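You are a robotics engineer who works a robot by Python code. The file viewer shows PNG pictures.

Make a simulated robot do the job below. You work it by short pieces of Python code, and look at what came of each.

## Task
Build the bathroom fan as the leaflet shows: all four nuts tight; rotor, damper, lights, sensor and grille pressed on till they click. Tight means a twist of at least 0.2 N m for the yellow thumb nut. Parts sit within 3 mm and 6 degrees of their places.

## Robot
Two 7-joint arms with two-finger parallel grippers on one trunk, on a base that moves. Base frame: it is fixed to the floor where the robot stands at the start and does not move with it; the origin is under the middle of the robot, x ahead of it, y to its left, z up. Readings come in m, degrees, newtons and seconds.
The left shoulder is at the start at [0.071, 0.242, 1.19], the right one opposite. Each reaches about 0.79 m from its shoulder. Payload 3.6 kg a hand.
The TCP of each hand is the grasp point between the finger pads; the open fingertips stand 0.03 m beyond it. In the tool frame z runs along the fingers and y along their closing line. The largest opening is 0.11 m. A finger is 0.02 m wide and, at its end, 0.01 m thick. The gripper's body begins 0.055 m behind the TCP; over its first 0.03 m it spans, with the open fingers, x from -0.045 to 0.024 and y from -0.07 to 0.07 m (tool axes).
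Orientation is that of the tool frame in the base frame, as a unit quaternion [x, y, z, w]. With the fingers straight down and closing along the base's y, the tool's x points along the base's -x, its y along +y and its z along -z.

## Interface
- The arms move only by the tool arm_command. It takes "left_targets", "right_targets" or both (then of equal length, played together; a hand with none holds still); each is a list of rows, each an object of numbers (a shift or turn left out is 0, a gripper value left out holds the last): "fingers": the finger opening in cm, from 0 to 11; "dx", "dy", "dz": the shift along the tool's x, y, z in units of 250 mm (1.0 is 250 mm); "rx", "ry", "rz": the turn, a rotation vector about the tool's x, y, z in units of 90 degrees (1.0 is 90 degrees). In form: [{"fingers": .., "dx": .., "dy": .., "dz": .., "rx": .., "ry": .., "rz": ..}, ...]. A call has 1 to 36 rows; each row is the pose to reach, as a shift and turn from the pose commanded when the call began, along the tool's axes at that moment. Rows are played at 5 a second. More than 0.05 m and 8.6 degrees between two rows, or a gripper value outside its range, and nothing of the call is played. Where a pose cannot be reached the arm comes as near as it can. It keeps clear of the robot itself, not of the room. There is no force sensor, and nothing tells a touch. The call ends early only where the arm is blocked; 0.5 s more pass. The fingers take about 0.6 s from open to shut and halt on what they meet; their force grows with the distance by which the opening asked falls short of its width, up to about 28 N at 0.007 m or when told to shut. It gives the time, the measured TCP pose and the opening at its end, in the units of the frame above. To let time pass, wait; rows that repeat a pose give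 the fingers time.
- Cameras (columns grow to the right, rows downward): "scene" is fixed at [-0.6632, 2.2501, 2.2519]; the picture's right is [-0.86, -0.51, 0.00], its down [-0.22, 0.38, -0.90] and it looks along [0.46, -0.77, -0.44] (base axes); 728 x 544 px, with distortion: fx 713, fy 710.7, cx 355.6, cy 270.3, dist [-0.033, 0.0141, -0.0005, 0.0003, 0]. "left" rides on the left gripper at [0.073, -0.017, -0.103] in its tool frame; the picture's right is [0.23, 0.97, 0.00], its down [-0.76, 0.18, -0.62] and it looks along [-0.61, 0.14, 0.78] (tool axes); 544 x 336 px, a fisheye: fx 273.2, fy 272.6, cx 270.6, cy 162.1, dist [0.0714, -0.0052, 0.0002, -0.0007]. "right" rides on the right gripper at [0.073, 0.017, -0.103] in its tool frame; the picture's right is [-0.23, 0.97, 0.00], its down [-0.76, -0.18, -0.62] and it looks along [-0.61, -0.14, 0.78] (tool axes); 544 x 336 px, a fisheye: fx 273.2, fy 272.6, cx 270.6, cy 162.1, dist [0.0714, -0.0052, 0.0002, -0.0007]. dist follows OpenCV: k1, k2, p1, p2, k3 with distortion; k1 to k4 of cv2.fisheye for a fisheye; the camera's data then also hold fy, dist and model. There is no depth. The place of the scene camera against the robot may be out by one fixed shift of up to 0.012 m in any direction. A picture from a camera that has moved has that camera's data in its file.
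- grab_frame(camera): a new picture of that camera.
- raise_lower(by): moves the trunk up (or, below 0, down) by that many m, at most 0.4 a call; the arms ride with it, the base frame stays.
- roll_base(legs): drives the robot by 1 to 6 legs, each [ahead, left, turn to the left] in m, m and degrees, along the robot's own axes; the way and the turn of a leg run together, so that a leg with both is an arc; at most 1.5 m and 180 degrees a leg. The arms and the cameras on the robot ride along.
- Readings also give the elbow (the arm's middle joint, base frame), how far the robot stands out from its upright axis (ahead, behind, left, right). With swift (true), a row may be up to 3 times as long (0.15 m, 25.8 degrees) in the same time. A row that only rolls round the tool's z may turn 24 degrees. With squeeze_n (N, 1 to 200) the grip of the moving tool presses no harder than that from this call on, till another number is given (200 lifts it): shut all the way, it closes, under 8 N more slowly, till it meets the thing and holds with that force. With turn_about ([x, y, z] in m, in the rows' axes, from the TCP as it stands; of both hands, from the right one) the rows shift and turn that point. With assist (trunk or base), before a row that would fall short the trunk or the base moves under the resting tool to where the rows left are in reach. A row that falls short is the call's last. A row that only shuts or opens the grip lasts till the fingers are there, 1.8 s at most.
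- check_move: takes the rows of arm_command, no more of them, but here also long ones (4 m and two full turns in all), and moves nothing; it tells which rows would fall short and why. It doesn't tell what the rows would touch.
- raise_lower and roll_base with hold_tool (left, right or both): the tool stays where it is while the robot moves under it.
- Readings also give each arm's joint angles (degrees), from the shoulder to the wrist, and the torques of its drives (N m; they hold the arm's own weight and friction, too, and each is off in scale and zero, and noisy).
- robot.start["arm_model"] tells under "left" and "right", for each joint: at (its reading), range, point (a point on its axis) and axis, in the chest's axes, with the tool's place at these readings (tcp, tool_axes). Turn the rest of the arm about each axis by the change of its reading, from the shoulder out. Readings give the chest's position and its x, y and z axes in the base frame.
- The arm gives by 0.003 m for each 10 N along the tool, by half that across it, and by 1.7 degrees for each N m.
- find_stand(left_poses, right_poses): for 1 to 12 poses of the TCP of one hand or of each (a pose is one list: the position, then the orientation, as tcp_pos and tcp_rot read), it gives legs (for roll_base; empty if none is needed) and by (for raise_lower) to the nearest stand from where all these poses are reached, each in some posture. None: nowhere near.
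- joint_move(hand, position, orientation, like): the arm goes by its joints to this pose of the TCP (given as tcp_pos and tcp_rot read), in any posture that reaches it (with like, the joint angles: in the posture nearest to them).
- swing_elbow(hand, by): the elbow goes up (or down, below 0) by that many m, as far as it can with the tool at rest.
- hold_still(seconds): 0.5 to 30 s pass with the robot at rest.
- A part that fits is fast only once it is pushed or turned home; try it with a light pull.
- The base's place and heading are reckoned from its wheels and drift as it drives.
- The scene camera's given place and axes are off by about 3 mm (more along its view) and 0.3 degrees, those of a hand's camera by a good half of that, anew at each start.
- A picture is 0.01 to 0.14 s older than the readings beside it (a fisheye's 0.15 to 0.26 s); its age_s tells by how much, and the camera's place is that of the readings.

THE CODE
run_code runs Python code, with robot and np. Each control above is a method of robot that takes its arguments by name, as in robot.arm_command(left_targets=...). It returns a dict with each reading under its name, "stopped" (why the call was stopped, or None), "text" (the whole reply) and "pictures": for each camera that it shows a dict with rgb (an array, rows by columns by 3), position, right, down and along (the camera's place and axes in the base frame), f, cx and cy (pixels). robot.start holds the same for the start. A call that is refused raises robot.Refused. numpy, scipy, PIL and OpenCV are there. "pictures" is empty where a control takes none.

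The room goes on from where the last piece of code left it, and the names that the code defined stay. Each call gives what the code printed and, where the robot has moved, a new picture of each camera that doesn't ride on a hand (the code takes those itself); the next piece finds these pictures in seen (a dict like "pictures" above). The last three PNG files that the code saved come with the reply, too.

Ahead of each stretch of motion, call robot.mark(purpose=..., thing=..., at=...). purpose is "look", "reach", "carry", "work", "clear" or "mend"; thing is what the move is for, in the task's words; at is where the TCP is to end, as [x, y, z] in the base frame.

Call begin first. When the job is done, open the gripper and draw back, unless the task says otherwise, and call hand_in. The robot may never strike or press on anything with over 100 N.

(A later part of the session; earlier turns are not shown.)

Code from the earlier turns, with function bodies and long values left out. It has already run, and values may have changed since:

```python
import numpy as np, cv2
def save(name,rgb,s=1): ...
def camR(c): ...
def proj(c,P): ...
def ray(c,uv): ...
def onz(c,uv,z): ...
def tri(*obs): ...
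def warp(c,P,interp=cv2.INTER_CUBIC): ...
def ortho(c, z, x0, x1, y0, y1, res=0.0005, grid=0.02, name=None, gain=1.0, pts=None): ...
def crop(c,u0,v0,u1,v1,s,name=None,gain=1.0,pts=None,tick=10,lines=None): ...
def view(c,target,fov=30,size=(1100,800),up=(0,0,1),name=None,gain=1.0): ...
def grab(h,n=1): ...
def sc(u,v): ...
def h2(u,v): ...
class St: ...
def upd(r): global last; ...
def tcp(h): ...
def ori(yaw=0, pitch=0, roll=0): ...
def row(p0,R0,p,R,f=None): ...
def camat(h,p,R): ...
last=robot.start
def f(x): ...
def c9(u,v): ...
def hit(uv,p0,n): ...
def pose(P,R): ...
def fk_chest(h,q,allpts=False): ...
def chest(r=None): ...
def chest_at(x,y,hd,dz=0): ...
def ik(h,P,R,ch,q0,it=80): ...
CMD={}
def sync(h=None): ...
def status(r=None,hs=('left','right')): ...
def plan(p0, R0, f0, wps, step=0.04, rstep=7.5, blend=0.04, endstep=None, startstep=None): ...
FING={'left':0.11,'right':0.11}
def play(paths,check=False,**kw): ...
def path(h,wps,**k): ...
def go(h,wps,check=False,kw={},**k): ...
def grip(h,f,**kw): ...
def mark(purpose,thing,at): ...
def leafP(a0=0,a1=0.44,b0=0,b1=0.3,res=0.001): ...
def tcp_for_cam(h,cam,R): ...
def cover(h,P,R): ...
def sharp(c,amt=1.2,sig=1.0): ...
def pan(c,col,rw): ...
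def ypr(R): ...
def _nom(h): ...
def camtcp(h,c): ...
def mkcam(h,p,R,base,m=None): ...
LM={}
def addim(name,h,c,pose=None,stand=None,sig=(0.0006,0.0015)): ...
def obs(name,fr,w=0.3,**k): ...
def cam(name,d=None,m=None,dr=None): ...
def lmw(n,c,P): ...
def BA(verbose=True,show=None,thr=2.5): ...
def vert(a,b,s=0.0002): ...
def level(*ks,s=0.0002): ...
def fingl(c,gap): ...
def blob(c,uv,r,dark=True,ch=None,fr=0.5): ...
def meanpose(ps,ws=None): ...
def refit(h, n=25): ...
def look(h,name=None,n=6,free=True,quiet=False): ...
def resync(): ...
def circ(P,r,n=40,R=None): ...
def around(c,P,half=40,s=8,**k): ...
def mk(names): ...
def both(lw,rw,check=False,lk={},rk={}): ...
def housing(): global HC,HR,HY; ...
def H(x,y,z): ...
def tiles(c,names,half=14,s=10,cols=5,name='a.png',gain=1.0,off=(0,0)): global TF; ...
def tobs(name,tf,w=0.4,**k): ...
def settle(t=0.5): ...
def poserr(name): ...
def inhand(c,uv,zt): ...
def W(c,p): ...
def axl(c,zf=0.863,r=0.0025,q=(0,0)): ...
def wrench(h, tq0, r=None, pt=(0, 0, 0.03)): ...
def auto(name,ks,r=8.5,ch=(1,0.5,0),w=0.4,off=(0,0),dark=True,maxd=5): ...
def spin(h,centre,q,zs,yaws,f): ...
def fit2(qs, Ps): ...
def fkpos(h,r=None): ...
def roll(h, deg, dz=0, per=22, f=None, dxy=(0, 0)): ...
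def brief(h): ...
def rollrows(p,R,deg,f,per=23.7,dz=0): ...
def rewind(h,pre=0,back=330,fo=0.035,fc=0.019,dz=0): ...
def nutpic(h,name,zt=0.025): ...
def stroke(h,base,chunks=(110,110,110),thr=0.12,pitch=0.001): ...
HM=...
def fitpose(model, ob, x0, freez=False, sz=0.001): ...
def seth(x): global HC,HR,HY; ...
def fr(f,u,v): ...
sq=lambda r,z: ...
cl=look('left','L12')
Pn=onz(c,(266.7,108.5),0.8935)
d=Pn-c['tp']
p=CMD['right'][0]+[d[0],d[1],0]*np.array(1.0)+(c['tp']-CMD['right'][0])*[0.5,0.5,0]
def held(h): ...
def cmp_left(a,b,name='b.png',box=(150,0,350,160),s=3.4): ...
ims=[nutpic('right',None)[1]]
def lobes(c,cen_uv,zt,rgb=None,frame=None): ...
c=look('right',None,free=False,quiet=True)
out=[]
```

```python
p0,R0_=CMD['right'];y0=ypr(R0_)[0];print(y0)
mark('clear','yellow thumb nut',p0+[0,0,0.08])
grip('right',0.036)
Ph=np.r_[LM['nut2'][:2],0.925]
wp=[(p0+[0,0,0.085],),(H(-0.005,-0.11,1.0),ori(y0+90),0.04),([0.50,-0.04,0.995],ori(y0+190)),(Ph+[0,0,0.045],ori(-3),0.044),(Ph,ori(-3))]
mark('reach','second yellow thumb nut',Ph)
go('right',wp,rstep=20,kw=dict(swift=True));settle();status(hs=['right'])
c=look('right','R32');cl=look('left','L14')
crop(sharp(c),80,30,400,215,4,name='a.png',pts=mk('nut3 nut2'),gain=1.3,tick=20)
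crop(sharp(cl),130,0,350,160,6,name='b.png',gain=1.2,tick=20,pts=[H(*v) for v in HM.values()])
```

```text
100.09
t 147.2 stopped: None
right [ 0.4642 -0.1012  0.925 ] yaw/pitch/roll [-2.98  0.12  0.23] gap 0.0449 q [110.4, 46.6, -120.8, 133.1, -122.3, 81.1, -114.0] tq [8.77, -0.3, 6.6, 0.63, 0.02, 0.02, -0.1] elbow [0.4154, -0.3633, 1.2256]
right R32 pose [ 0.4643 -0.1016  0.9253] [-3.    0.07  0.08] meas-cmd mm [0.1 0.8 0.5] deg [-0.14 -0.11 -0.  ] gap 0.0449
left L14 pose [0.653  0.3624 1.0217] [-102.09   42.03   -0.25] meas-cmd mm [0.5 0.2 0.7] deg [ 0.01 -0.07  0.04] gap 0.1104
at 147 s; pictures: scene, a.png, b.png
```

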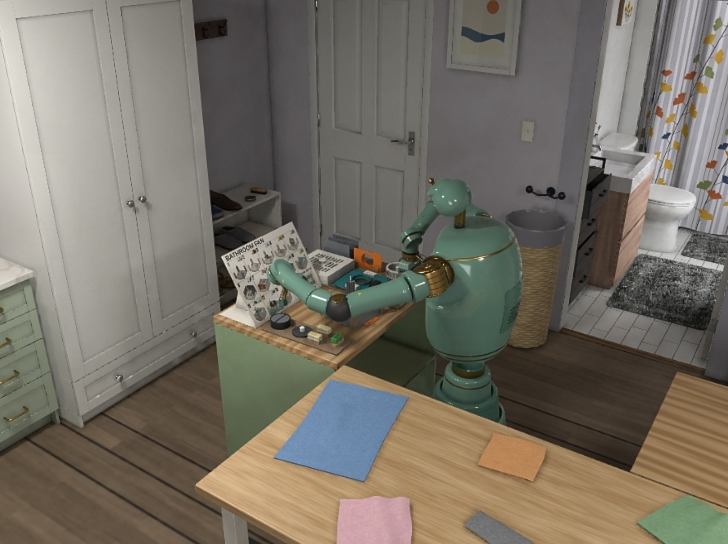

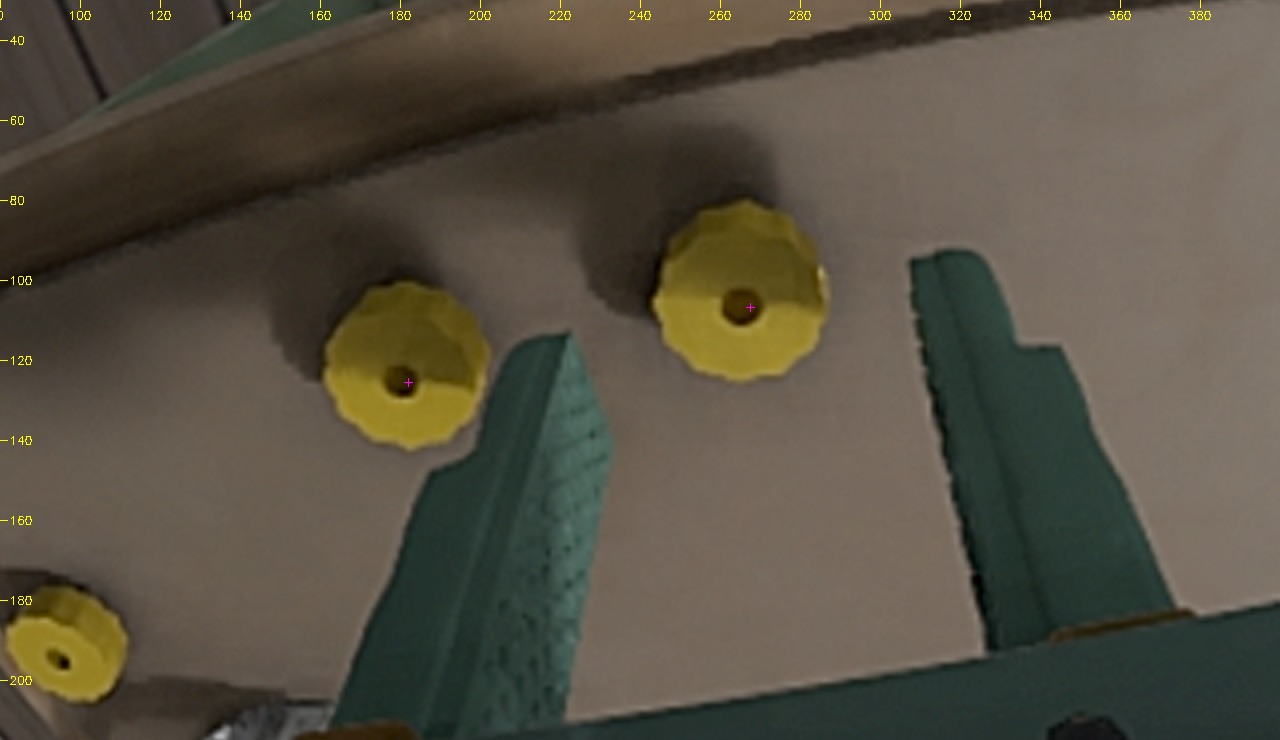

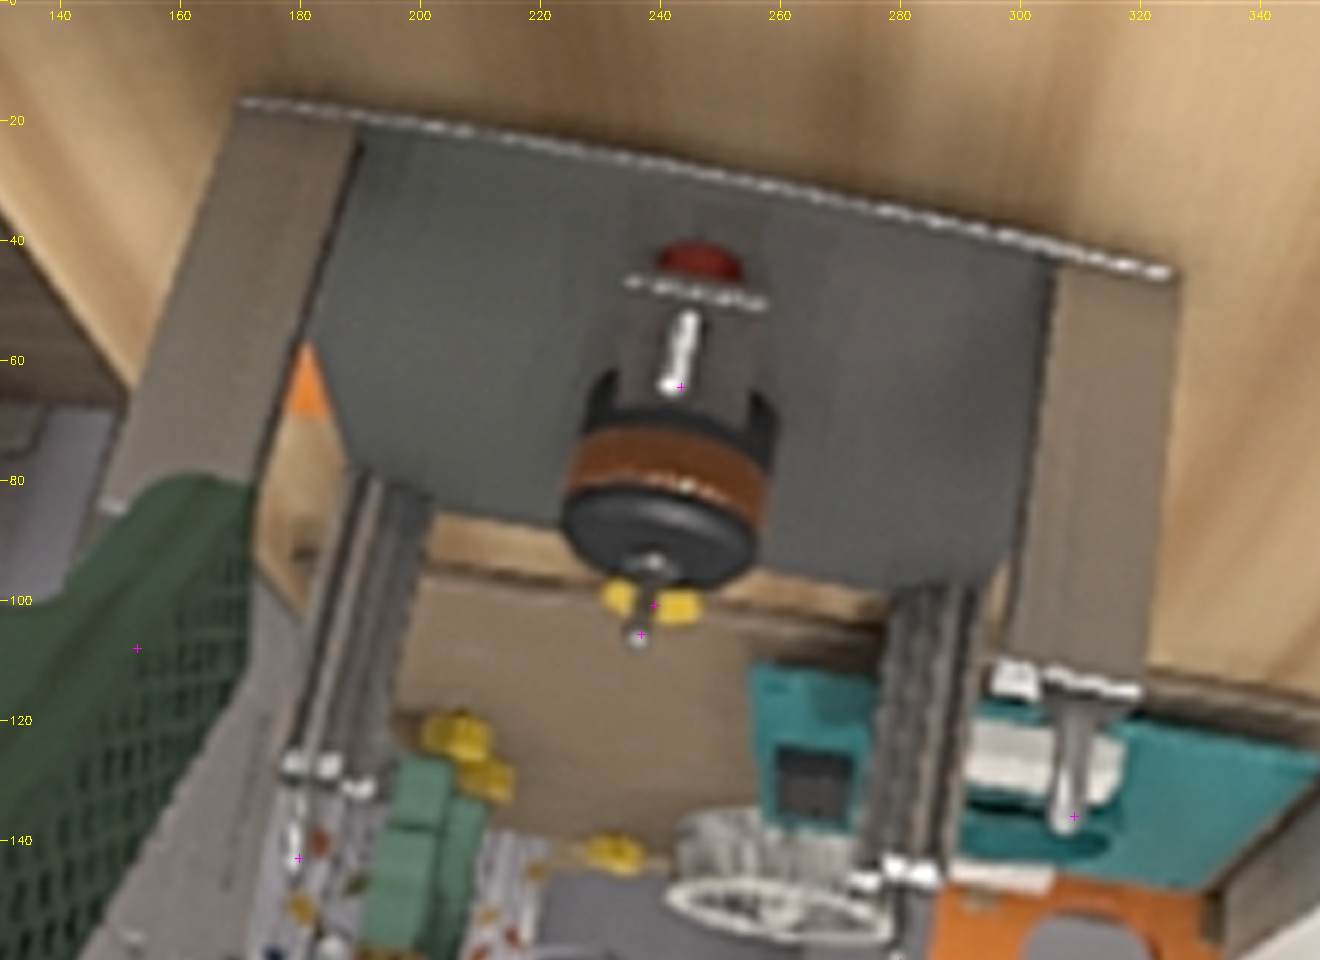

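```python
obs('R32',(80,30,4),w=0.4,nut2=(742,306),nut3=(401,381),nut4=(59,659))
Pn=onz(c,(265.5,106.5),0.880);d=Pn-c['tp'];print(d)
P=CMD['right'][0]+d*[1,1,0];P[2]=0.8985
mark('reach','second yellow thumb nut',P)
go('right',[(P,None,0.038)],step=0.02)
grip('right',0.017);brief('right')
if held('right'):
    p0=CMD['right'][0].copy();Rs=ori(24)
    Ph=H(0,0.058,0.9305)+[-0.0005,-0.001,0]
    wp=[(p0+[0.005,0.0,0.07],),(H(-0.005,-0.15,0.995),ori(8)),(Ph+[0,0,0.06],Rs),(Ph,Rs)]
    t=go('right',wp,check=True)
    if 'every row' in t:
        mark('carry','second yellow thumb nut',Ph)
        go('right',wp,endstep=0.005);settle();status(hs=['right'])
        c=look('right','R33');cl=look('left','L15')
        around(sharp(c),W(c,[0,0,0.03]),half=(60,45),s=9,name='a.png',gain=1.5,pts=[(267.8,130),H(0,0.058,0.877)],lines=axl(c,zf=0.877,r=0.003));
        around(sharp(cl),H(0,0.058,0.8935),half=(35,30),s=12,name='b.png',gain=1.3,pts=[H(0,0.058,0.8935)],lines=[circ(W(c,[0,0,0.019]),0.013),circ(W(c,[0,0,0.03]),0.013)]);
        save('c.png',c['rgb'],2)
```

```text
[-0.0006 -0.0015 -0.0453]
t 148.9 z 0.9007 fk 0.8993 cmd 0.8985 dxy [-0.2 -0.3] lag 0.0 q7 -112.6 tq [8.63, -0.82, 6.41, 0.91, 0.05, 0.06, -0.08] gap 0.025
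every row is in reach
t 152.6 stopped: None
right [0.5969 0.2107 0.9327] yaw/pitch/roll [23.9  -0.05  0.22] gap 0.025 q [101.6, -15.9, -111.4, 57.8, -100.3, 87.2, -158.4] tq [12.07, 1.72, 6.34, -0.97, 0.05, 0.05, -0.08] elbow [0.4794, -0.0432, 1.1978]
right R33 pose [0.5964 0.2104 0.9311] [23.93 -0.    0.1 ] meas-cmd mm [0.2 0.4 1.1] deg [-0.19 -0.06 -0.13] gap 0.025
left L15 pose [0.653  0.3625 1.0217] [-102.11   42.02   -0.23] meas-cmd mm [0.6 0.3 0.5] deg [ 0.03 -0.04 -0.02] gap 0.1104
frame (207, 74, 9)
frame (208, 34, 12)
at 153 s; pictures: scene, a.png, b.png, c.png
```

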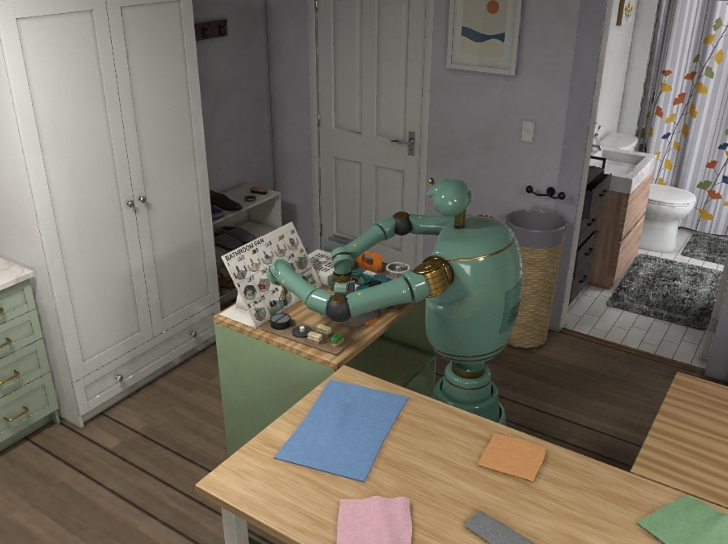

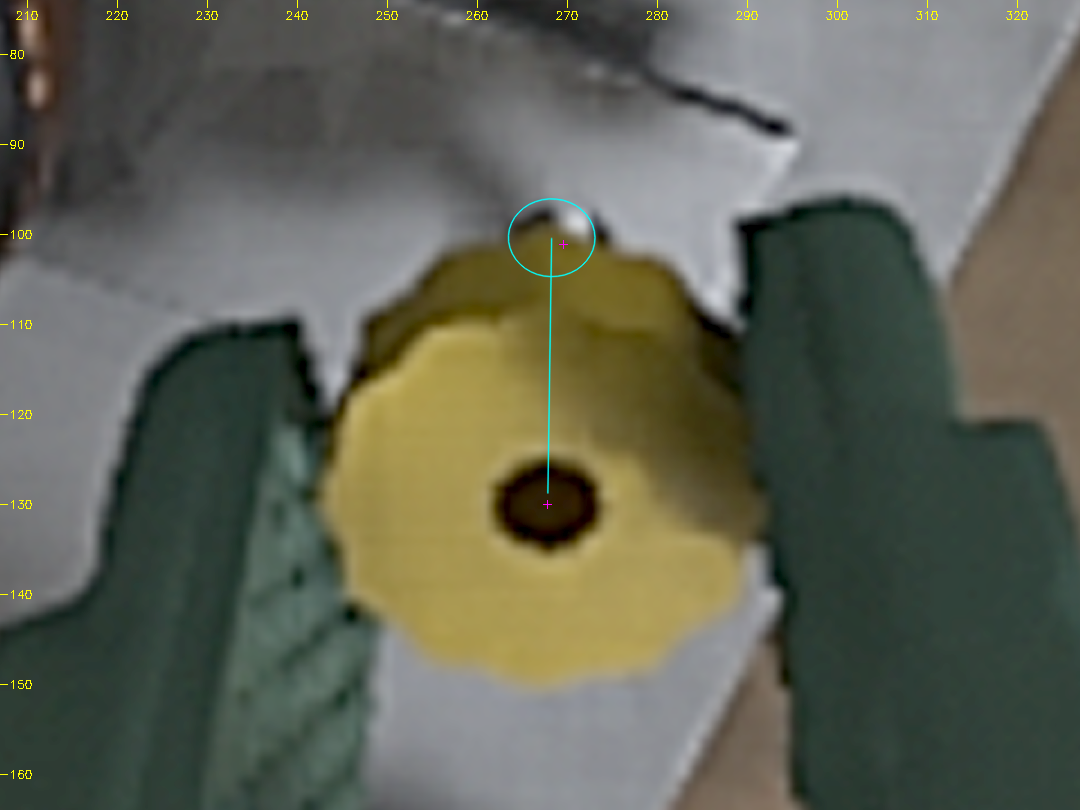

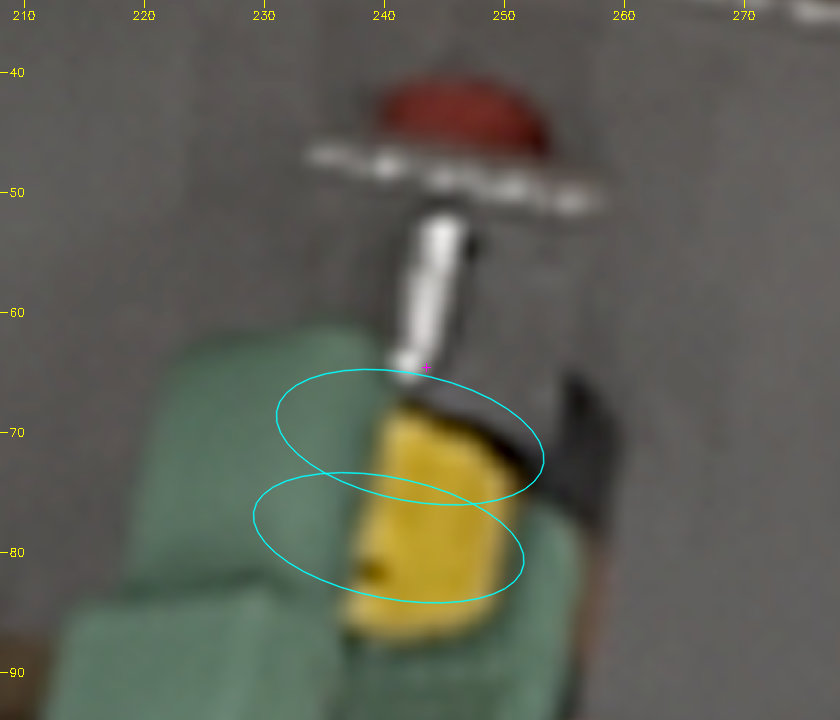

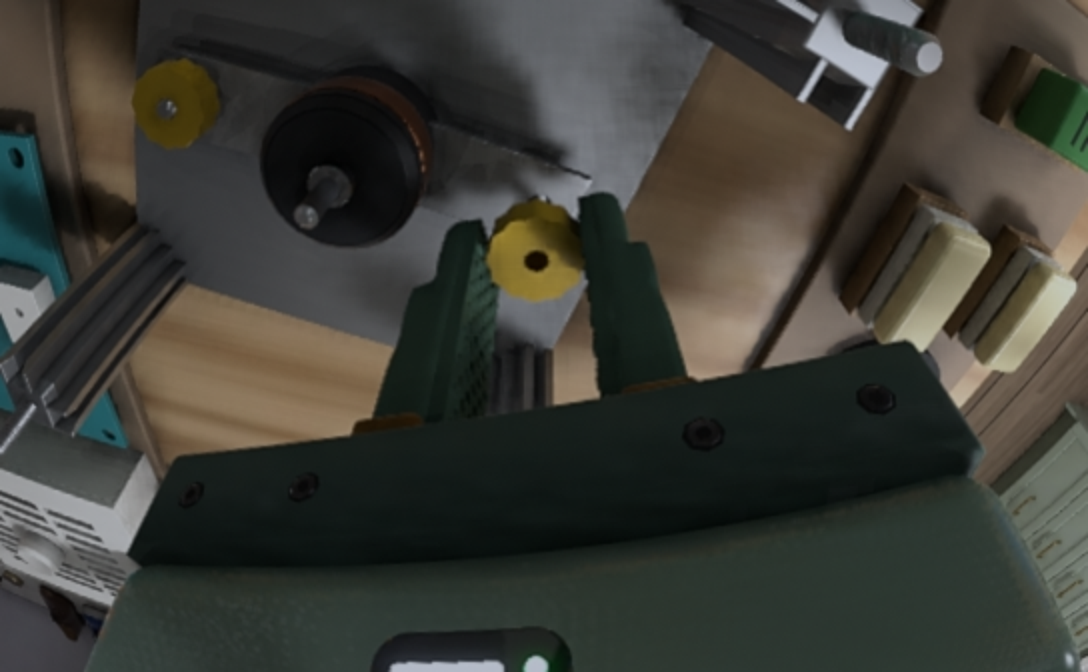

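```python
TQ0=last['right_joint torques']
p,Rr=CMD['right'];cen=p+Rr.apply([-0.0008,0.0004,0]);q=np.zeros(3)
pts=spin('right',cen,q,[0.928,0.9255,0.923,0.9215,0.920,0.9185,0.917],24-np.array([2,8,16,24,32,40,48]),0.017)
mark('work','second yellow thumb nut',np.r_[cen[:2],0.909])
play({'right':pts});brief('right');F=wrench('right',TQ0);print(F)
if last['right_tcp_pos'][2]<0.9205:
    pts=spin('right',cen,q,[0.915,0.913,0.9115,0.9105],-24-np.array([8,16,24,32]),0.017)
    play({'right':pts});brief('right');print(wrench('right',TQ0))
    roll('right',244,dz=-0.0003);brief('right')
settle();nutpic('right','a.png');
```

```text
t 154.5 z 0.9160 fk 0.9175 cmd 0.9170 dxy [-0.1  0.2] lag 0.3 q7 -110.7 tq [12.23, 0.67, 6.97, -0.76, 0.05, -0.15, -0.06] gap 0.025
[-0.2451 -1.3482 -0.3263]
t 155.7 z 0.9134 fk 0.9134 cmd 0.9105 dxy [-1.3 -1. ] lag -0.2 q7 -78.5 tq [9.63, -0.76, 5.85, 0.13, 0.36, -0.03, -0.05] gap 0.025
[ 1.1953 -1.9776  5.1377]
t 158.5 z 0.9125 fk 0.9128 cmd 0.9102 dxy [-1.   1.7] lag 0.0 q7 158.4 tq [11.52, -1.85, 6.6, 0.61, -0.14, -0.19, -0.07] gap 0.025
at 159 s; pictures: scene, a.png
```

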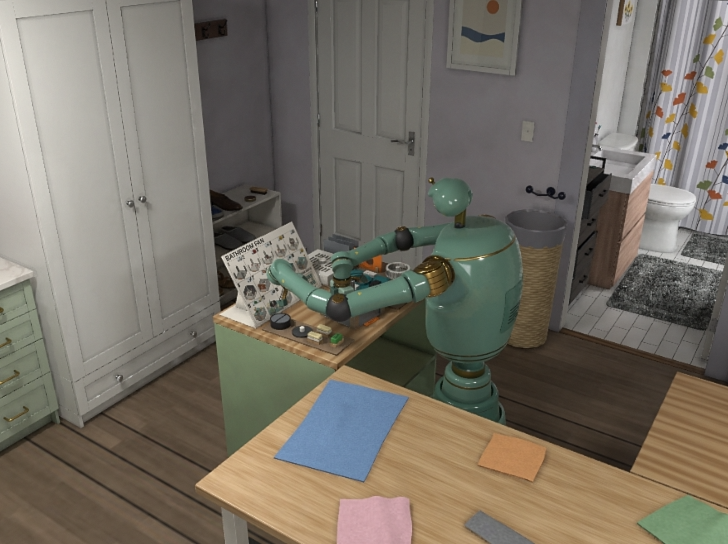

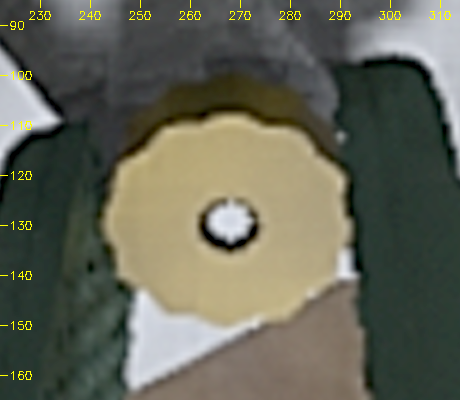

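```python
ims=[];done=False
for k,ch in enumerate([(330,),(330,),(165,165),(110,110,110)]):
    rewind('right',back=330,fc=0.016,dz=0.9102-CMD['right'][0][2]);brief('right')
    if not held('right') or last['stopped']: print('lost');break
    done=stroke('right',-0.07,ch,thr=0.1)
    ims.append(nutpic('right',None)[1])
    if done: break
save('a.png',np.hstack(ims[-3:]))
```

```text
t 163.2 z 0.9111 fk 0.9127 cmd 0.9102 dxy [1.1 0.4] lag 0.3 q7 -164.4 tq [11.7, 2.09, 5.68, -1.14, -0.1, 0.02, -0.05] gap 0.0249
t 166.7 z 0.9101 fk 0.9118 cmd 0.9093 dxy [2.  1.1] lag -0.4 q7 158.4 tq [12.29, -1.43, 6.14, 1.19, 0.08, 0.33, -0.04] gap 0.0249
t 170.9 z 0.9114 fk 0.9134 cmd 0.9102 dxy [0.2 0.9] lag 0.3 q7 -164.0 tq [11.69, -0.69, 6.69, -0.41, 0.33, -0.05, -0.06] gap 0.0242
t 174.3 z 0.9109 fk 0.9127 cmd 0.9093 dxy [-0.6  0.3] lag -0.1 q7 158.9 tq [10.06, -2.96, 5.94, 1.18, 0.33, 0.07, -0.04] gap 0.024
t 178.6 z 0.9104 fk 0.9122 cmd 0.9102 dxy [-0.8  0.3] lag -0.2 q7 -163.9 tq [12.04, 0.1, 7.22, -0.28, 0.46, 0.13, -0.05] gap 0.0239
t 180.6 z 0.9087 fk 0.9108 cmd 0.9097 dxy [0.8 1.4] lag 0.0 q7 -0.5 tq [11.86, -0.27, 6.57, -0.45, 0.11, 0.14, -0.04] gap 0.0243
t 182.9 z 0.9082 fk 0.9111 cmd 0.9093 dxy [0.5 1.1] lag -0.3 q7 160.0 tq [12.37, -2.0, 7.25, 0.92, 0.2, 0.3, -0.1] gap 0.0243
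t 187.5 z 0.9091 fk 0.9115 cmd 0.9102 dxy [0.8 1.5] lag 0.1 q7 -164.2 tq [11.84, 0.96, 6.8, -0.89, 0.11, -0.14, -0.08] gap 0.0246
t 189.2 z 0.9088 fk 0.9108 cmd 0.9099 dxy [0.7 1.2] lag -0.0 q7 -55.0 tq [12.08, -1.24, 7.43, -0.81, 0.15, -0.26, -0.09] gap 0.0246
t 190.6 z 0.9103 fk 0.9100 cmd 0.9096 dxy [0.1 0.1] lag 0.1 q7 54.0 tq [10.92, 0.31, 5.93, 0.35, 0.31, 0.54, 0.12] gap 0.0244
at 191 s; pictures: scene, a.png
```

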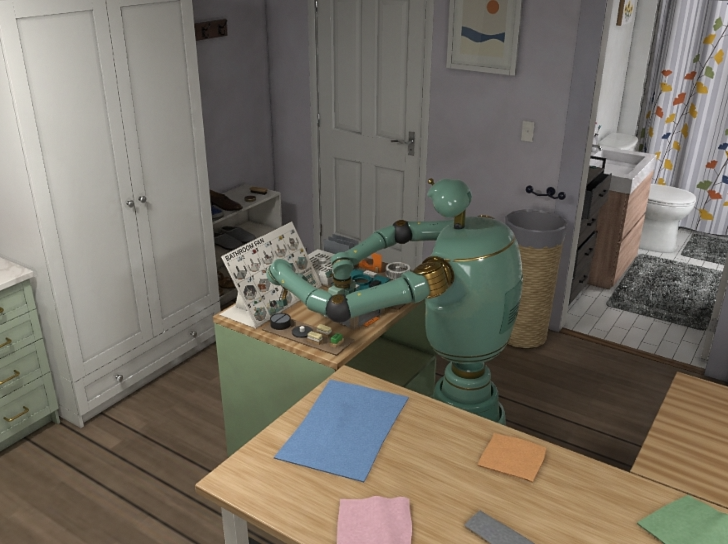

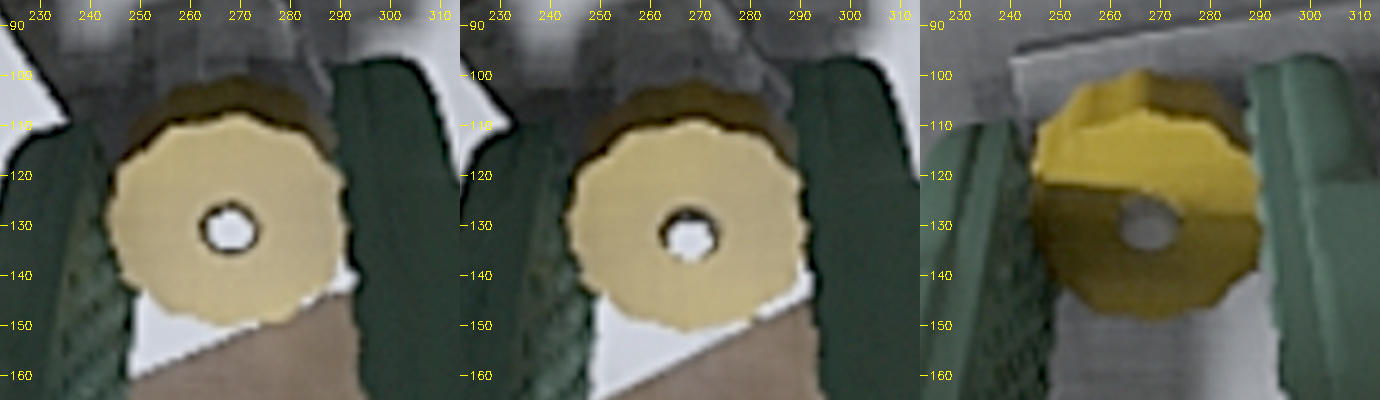

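```python
def finish(h,base=-0.07,steps=(12,12,12,12,12),need=0.27):
    out=[];mx=0
    for d in steps:
        roll(h,d,per=6);brief(h);c,im=nutpic(h,None);out.append(im)
        mx=max(mx,abs(last[h+'_joint torques'][6]-base))
        if mx>need and len(out)>=2: break
    print('peak',mx);return out
FING['right']=0.012
ims=finish('right');save('a.png',np.hstack(ims[-3:]))
```

```text
t 191.3 z 0.9103 fk 0.9093 cmd 0.9096 dxy [-0.3  0.4] lag 0.7 q7 65.4 tq [11.76, 0.07, 6.38, -0.57, 0.1, 0.46, 0.2] gap 0.0244
t 192.2 z 0.9111 fk 0.9100 cmd 0.9096 dxy [-2.7  1.7] lag 0.3 q7 77.5 tq [11.69, 1.86, 6.13, -0.71, 0.0, 0.54, 0.14] gap 0.0249
t 193.0 z 0.9102 fk 0.9097 cmd 0.9096 dxy [-1.3 -0.9] lag 0.1 q7 89.2 tq [12.27, -0.29, 6.85, 0.26, 0.13, 0.21, 0.03] gap 0.0249
t 193.8 z 0.9104 fk 0.9099 cmd 0.9096 dxy [-1.3 -0.6] lag 0.3 q7 100.7 tq [12.36, 0.43, 5.98, 0.33, -0.07, 0.33, 0.04] gap 0.024
t 194.6 z 0.9105 fk 0.9109 cmd 0.9096 dxy [-0.9 -1.2] lag 0.8 q7 111.1 tq [11.56, -0.28, 6.83, 0.48, 0.25, 0.27, 0.15] gap 0.0248
peak 0.27
at 195 s; pictures: scene, a.png
```

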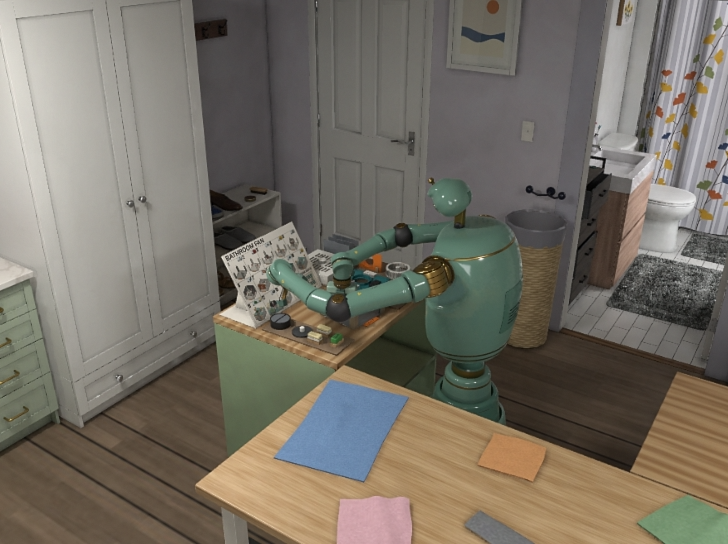

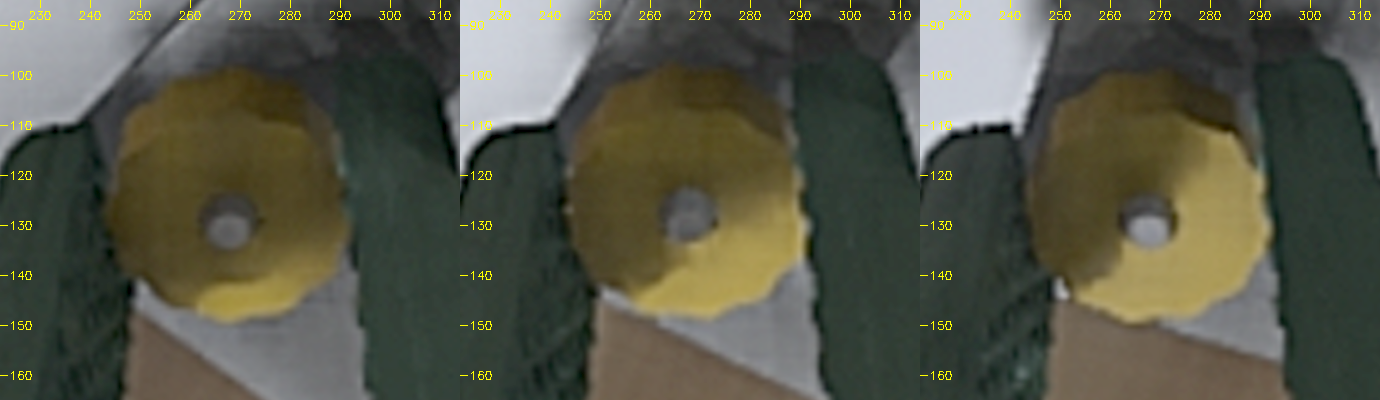

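```python
BA(verbose=False);print(LM['hub'])
hb=LM['hub']
def rot_lines(p,zt,zb,r=0.046,ri=0.037,rh=0.007): return [circ(np.r_[p[:2],zt],r),circ(np.r_[p[:2],zt],ri),circ(np.r_[p[:2],zb],r),circ(p,rh)]
L=rot_lines(hb,0.902,0.868)
a=around(sharp(cam('R0')),hb-[0,0,0.015],half=(36,36),s=9,gain=1.2,lines=L)
b=around(sharp(cam('L14')),hb-[0,0,0.015],half=(27,27),s=12,gain=1.2,lines=L)
save('a.png',np.hstack([a,b]))
a=around(sharp(cam('L0')),hb-[0,0,0.015],half=(36,36),s=9,gain=1.2,lines=L)
b=around(sharp(cam('R1')),hb-[0,0,0.015],half=(36,36),s=9,gain=1.2,lines=L)
save('b.png',np.hstack([a,b]))
```

```text
[ 0.5872 -0.236   0.9007]
frame (198, 128, 9)
frame (235, 120, 12)
frame (-12, 21, 9)
frame (136, 91, 9)
at 195 s; pictures: a.png, b.png
```

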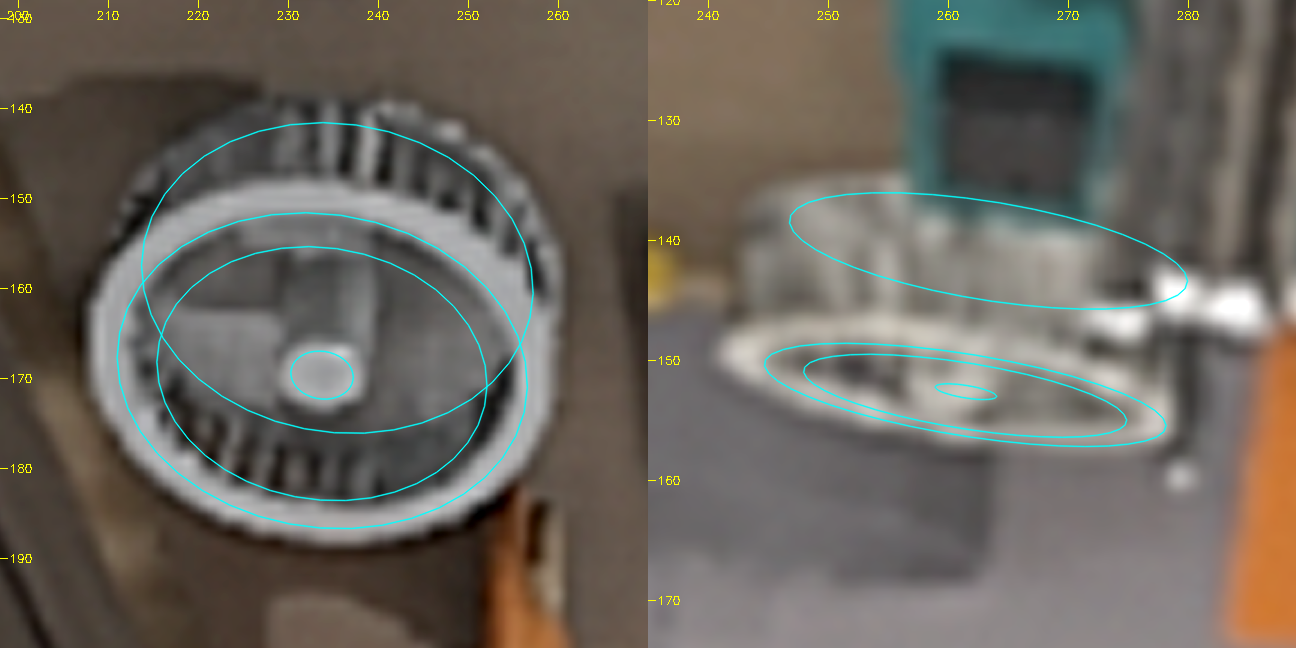

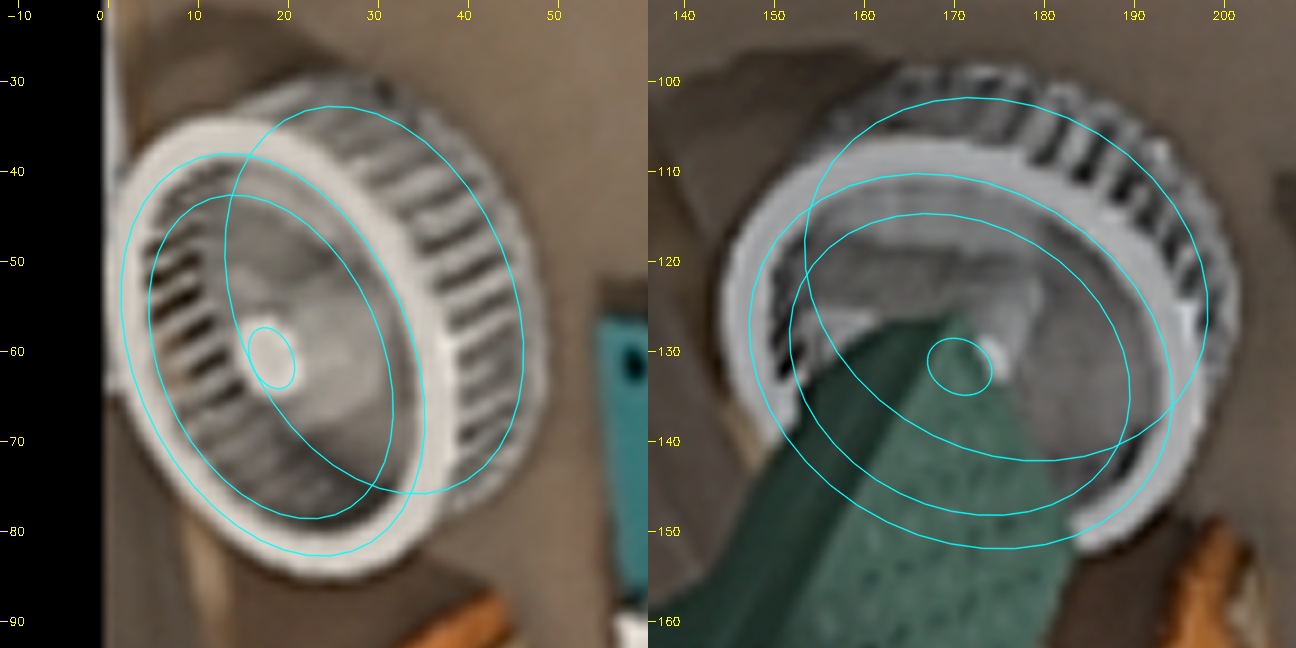

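```python
p0,R0_=CMD['right'];y0=ypr(R0_)[0];print(y0)
mark('clear','second yellow thumb nut',p0+[0,0,0.08])
grip('right',0.036)
Ph=np.r_[hb[:2],0.945]
wp=[(p0+[0,0,0.10],),(H(-0.005,-0.06,1.015),ori(y0+80),0.036),([0.575,-0.08,1.015],ori(y0+180)),(Ph+[0,0,0.045],ori(0),0.036),(Ph,ori(0))]
mark('reach','rotor',Ph)
go('right',wp,rstep=20,kw=dict(swift=True));settle();status(hs=['right'])
c=look('right','R34');cl=look('left','L16')
crop(sharp(c),130,0,420,215,4.5,name='a.png',lines=rot_lines(hb,0.899,0.866,0.052,0.042,0.009),gain=1.2,tick=20)
crop(sharp(cl),130,0,350,160,6,name='b.png',gain=1.2,tick=20,pts=[H(*v) for v in HM.values()])
```

```text
110.0
t 199.9 stopped: None
right [ 0.5874 -0.2361  0.9465] yaw/pitch/roll [-0.11 -0.   -0.  ] gap 0.036 q [117.5, 56.4, -126.0, 104.5, -107.3, 81.2, -159.4] tq [9.81, -1.97, 7.66, -0.19, 0.04, 0.02, -0.07] elbow [0.3755, -0.4014, 1.2404]
right R34 pose [ 0.5879 -0.2363  0.946 ] [-0.01  0.02 -0.01] meas-cmd mm [ 1.1 -0.6  1.8] deg [ 0.05 -0.02 -0.03] gap 0.036
left L16 pose [0.6531 0.3624 1.0217] [-102.11   42.02   -0.23] meas-cmd mm [0.8 0.1 0.5] deg [ 0.04 -0.04 -0.02] gap 0.1104
at 200 s; pictures: scene, a.png, b.png
```

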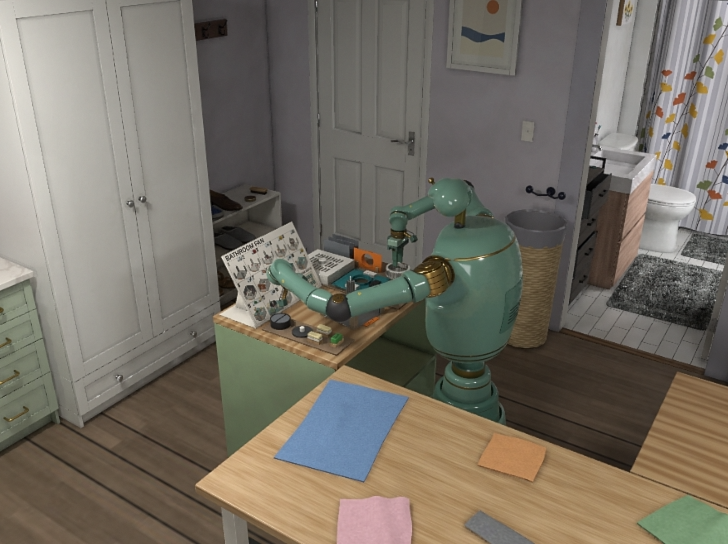

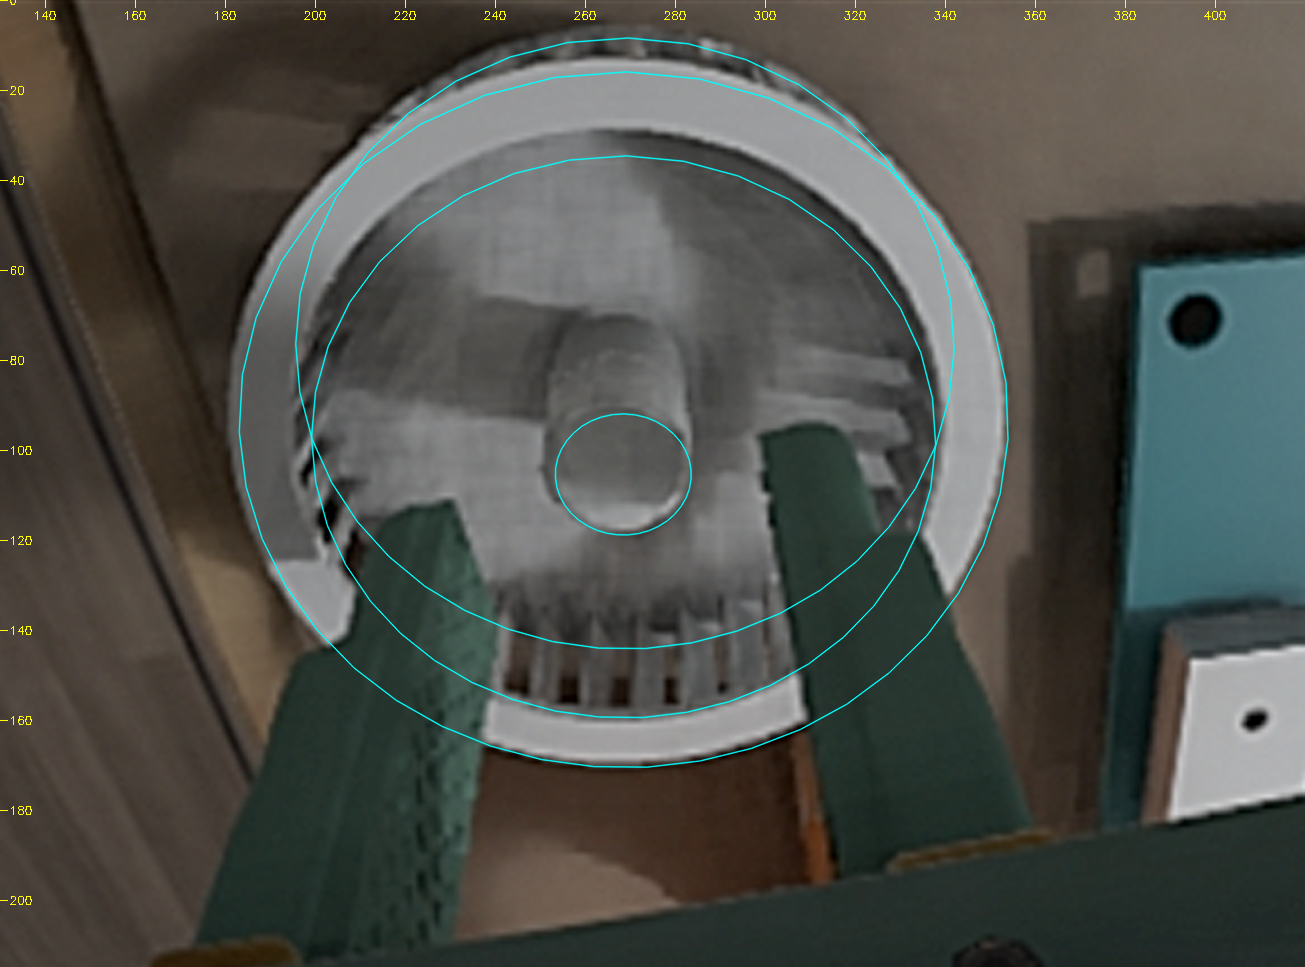

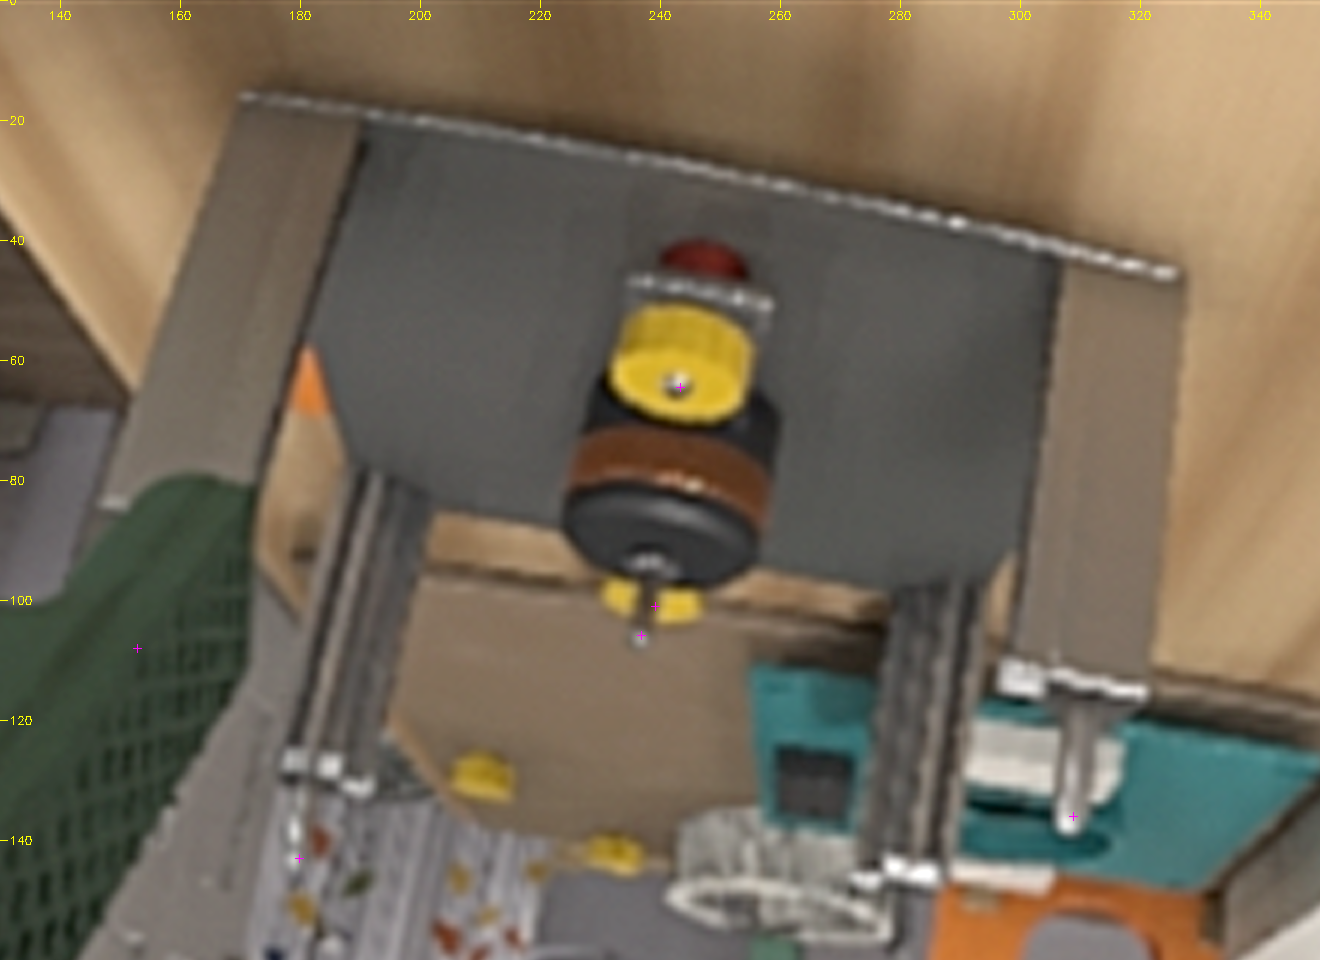

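```python
obs('R34',(0,0,1),w=0.7,hub=(266.7,103.3));auto('R34','dFR',r=9,ch=(0,1,1));auto('R34','wR1',r=5,ch=(1,1,1))
BA(show=['hub','dF','wR']);c=cam('R34')
d=LM['hub']-c['tp'];print(d)
P=CMD['right'][0]+d*[1,1,0]+poserr('R34')*[0.4,0.4,0];P[2]=0.9075
mark('reach','rotor',P)
go('right',[(P,None,0.032)],step=0.02)
grip('right',0.008);settle();status(hs=['right']);c=look('right','R35')
ph=W(c,[0,0,c['tp'][2]-0.9005])
crop(sharp(c),140,10,400,215,4.5,name='a.png',lines=rot_lines(ph,0.899,0.866,0.053,0.044,0.0095)+[circ(np.r_[ph[:2],0.869],0.0095)],gain=1.2,tick=20);
```

```text
dFR [395.48  71.21] [-2.2  -1.45]
wR1 [408.82 159.96] [-1.43 -1.33]
chi2 192.2 dof 244
left [-0.48  1.01 -2.05] [ 0.07 -0.04  0.06] sd [0.3  0.21 0.36]
right [-1.02  1.09  1.67] [-0.06  0.06  0.04] sd [0.28 0.21 0.35]
scene [-0.74 -3.25 -6.49] [ 0.2   0.13 -0.18] sd [8.93 8.68 8.94]
drift 0 [ 1.79 -0.53] -0.06
  outlier R1 sLt [1.37 0.7 ]
  outlier L2 pBRt [-0.24  1.74]
dFR [ 0.5901 -0.1489  0.8799] [0.5 0.4 0.6]
dFL [0.6001 0.0124 0.8799] [0.4 0.4 0.6]
wR1 [ 0.6595 -0.1405  0.8923] [0.5 0.4 0.6]
wR2 [ 0.6833 -0.142   0.8923] [0.6 0.5 0.6]
hub [ 0.5867 -0.2362  0.9005] [0.8 0.6 1.2]
[-0.0018 -0.0004 -0.046 ]
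t 202.2 stopped: None
right [ 0.5873 -0.2368  0.9089] yaw/pitch/roll [-0.11 -0.11  0.  ] gap 0.0191 q [112.0, 55.5, -126.1, 102.8, -108.7, 76.1, -157.0] tq [9.64, -1.98, 6.72, -0.2, -0.01, 0.18, -0.08] elbow [0.3845, -0.3996, 1.2235]
right R35 pose [ 0.5868 -0.2367  0.908 ] [-0.03 -0.04 -0.  ] meas-cmd mm [ 1.5 -0.8  0.8] deg [ 0.03  0.09 -0.09] gap 0.0191
at 202 s; pictures: scene, a.png
```

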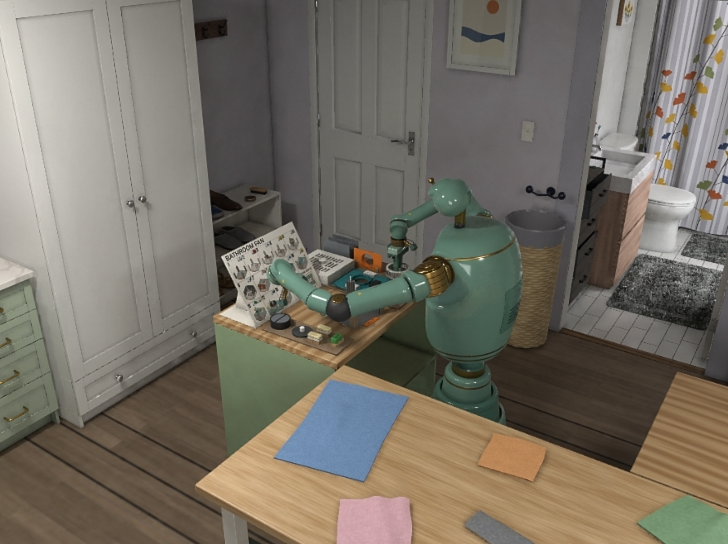

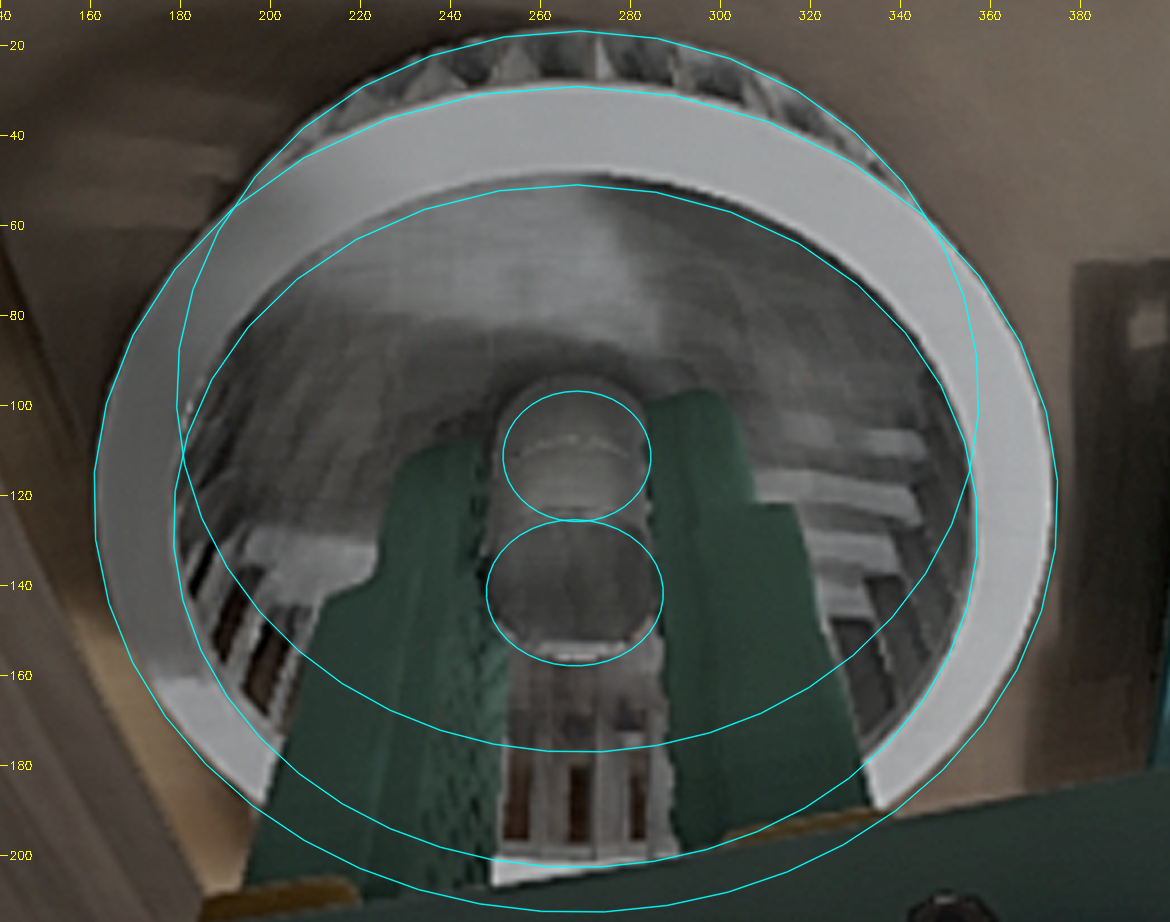

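```python
q=np.array([0.0008,0,0]);p0=CMD['right'][0].copy();Rs=ori(HY+20)
Ph=H(0.0005,0,0.971)-Rs.apply(q)
wp=[(p0+[0,0.01,0.11],),(H(0,-0.1,1.035),Rs),(Ph+[0,0,0.055],),(Ph,)]
t=go('right',wp,check=True)
if 'every row' in t:
    mark('carry','rotor',Ph)
    go('right',wp,endstep=0.005);settle();status(hs=['right'])
    c=look('right','R36');cl=look('left','L17')
    L=[circ(H(0,s*0.058,0.892),0.013) for s in(-1,1)]+[sq(0.09,0.863)]
    crop(sharp(c),60,0,500,215,3.1,name='a.png',lines=L,gain=1.2,tick=20,pts=[H(*v) for v in HM.values()])
    L=[circ(W(c,q+[0,0,0.042]),0.053),circ(W(c,q+[0,0,0.009]),0.053),circ(H(0,0,0.89),0.023)]
    crop(sharp(cl),180,40,300,160,8,name='b.png',gain=1.2,tick=20,lines=L)
```

```text
every row is in reach
t 206.4 stopped: None
right [0.5848 0.1539 0.97  ] yaw/pitch/roll [8.95 0.22 0.13] gap 0.0191 q [109.3, -3.4, -110.4, 77.2, -99.2, 86.2, -137.6] tq [12.34, 3.08, 7.44, -1.21, 0.06, 0.04, -0.09] elbow [0.494, -0.1067, 1.2419]
right R36 pose [0.5863 0.1539 0.9707] [9.02 0.11 0.09] meas-cmd mm [-1.3 -0.7 -0.5] deg [-0.12 -0.23 -0.09] gap 0.0191
left L17 pose [0.6532 0.3625 1.0217] [-102.11   42.02   -0.23] meas-cmd mm [0.8 0.2 0.4] deg [ 0.03 -0.04 -0.02] gap 0.1104
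at 206 s; pictures: scene, a.png, b.png
```

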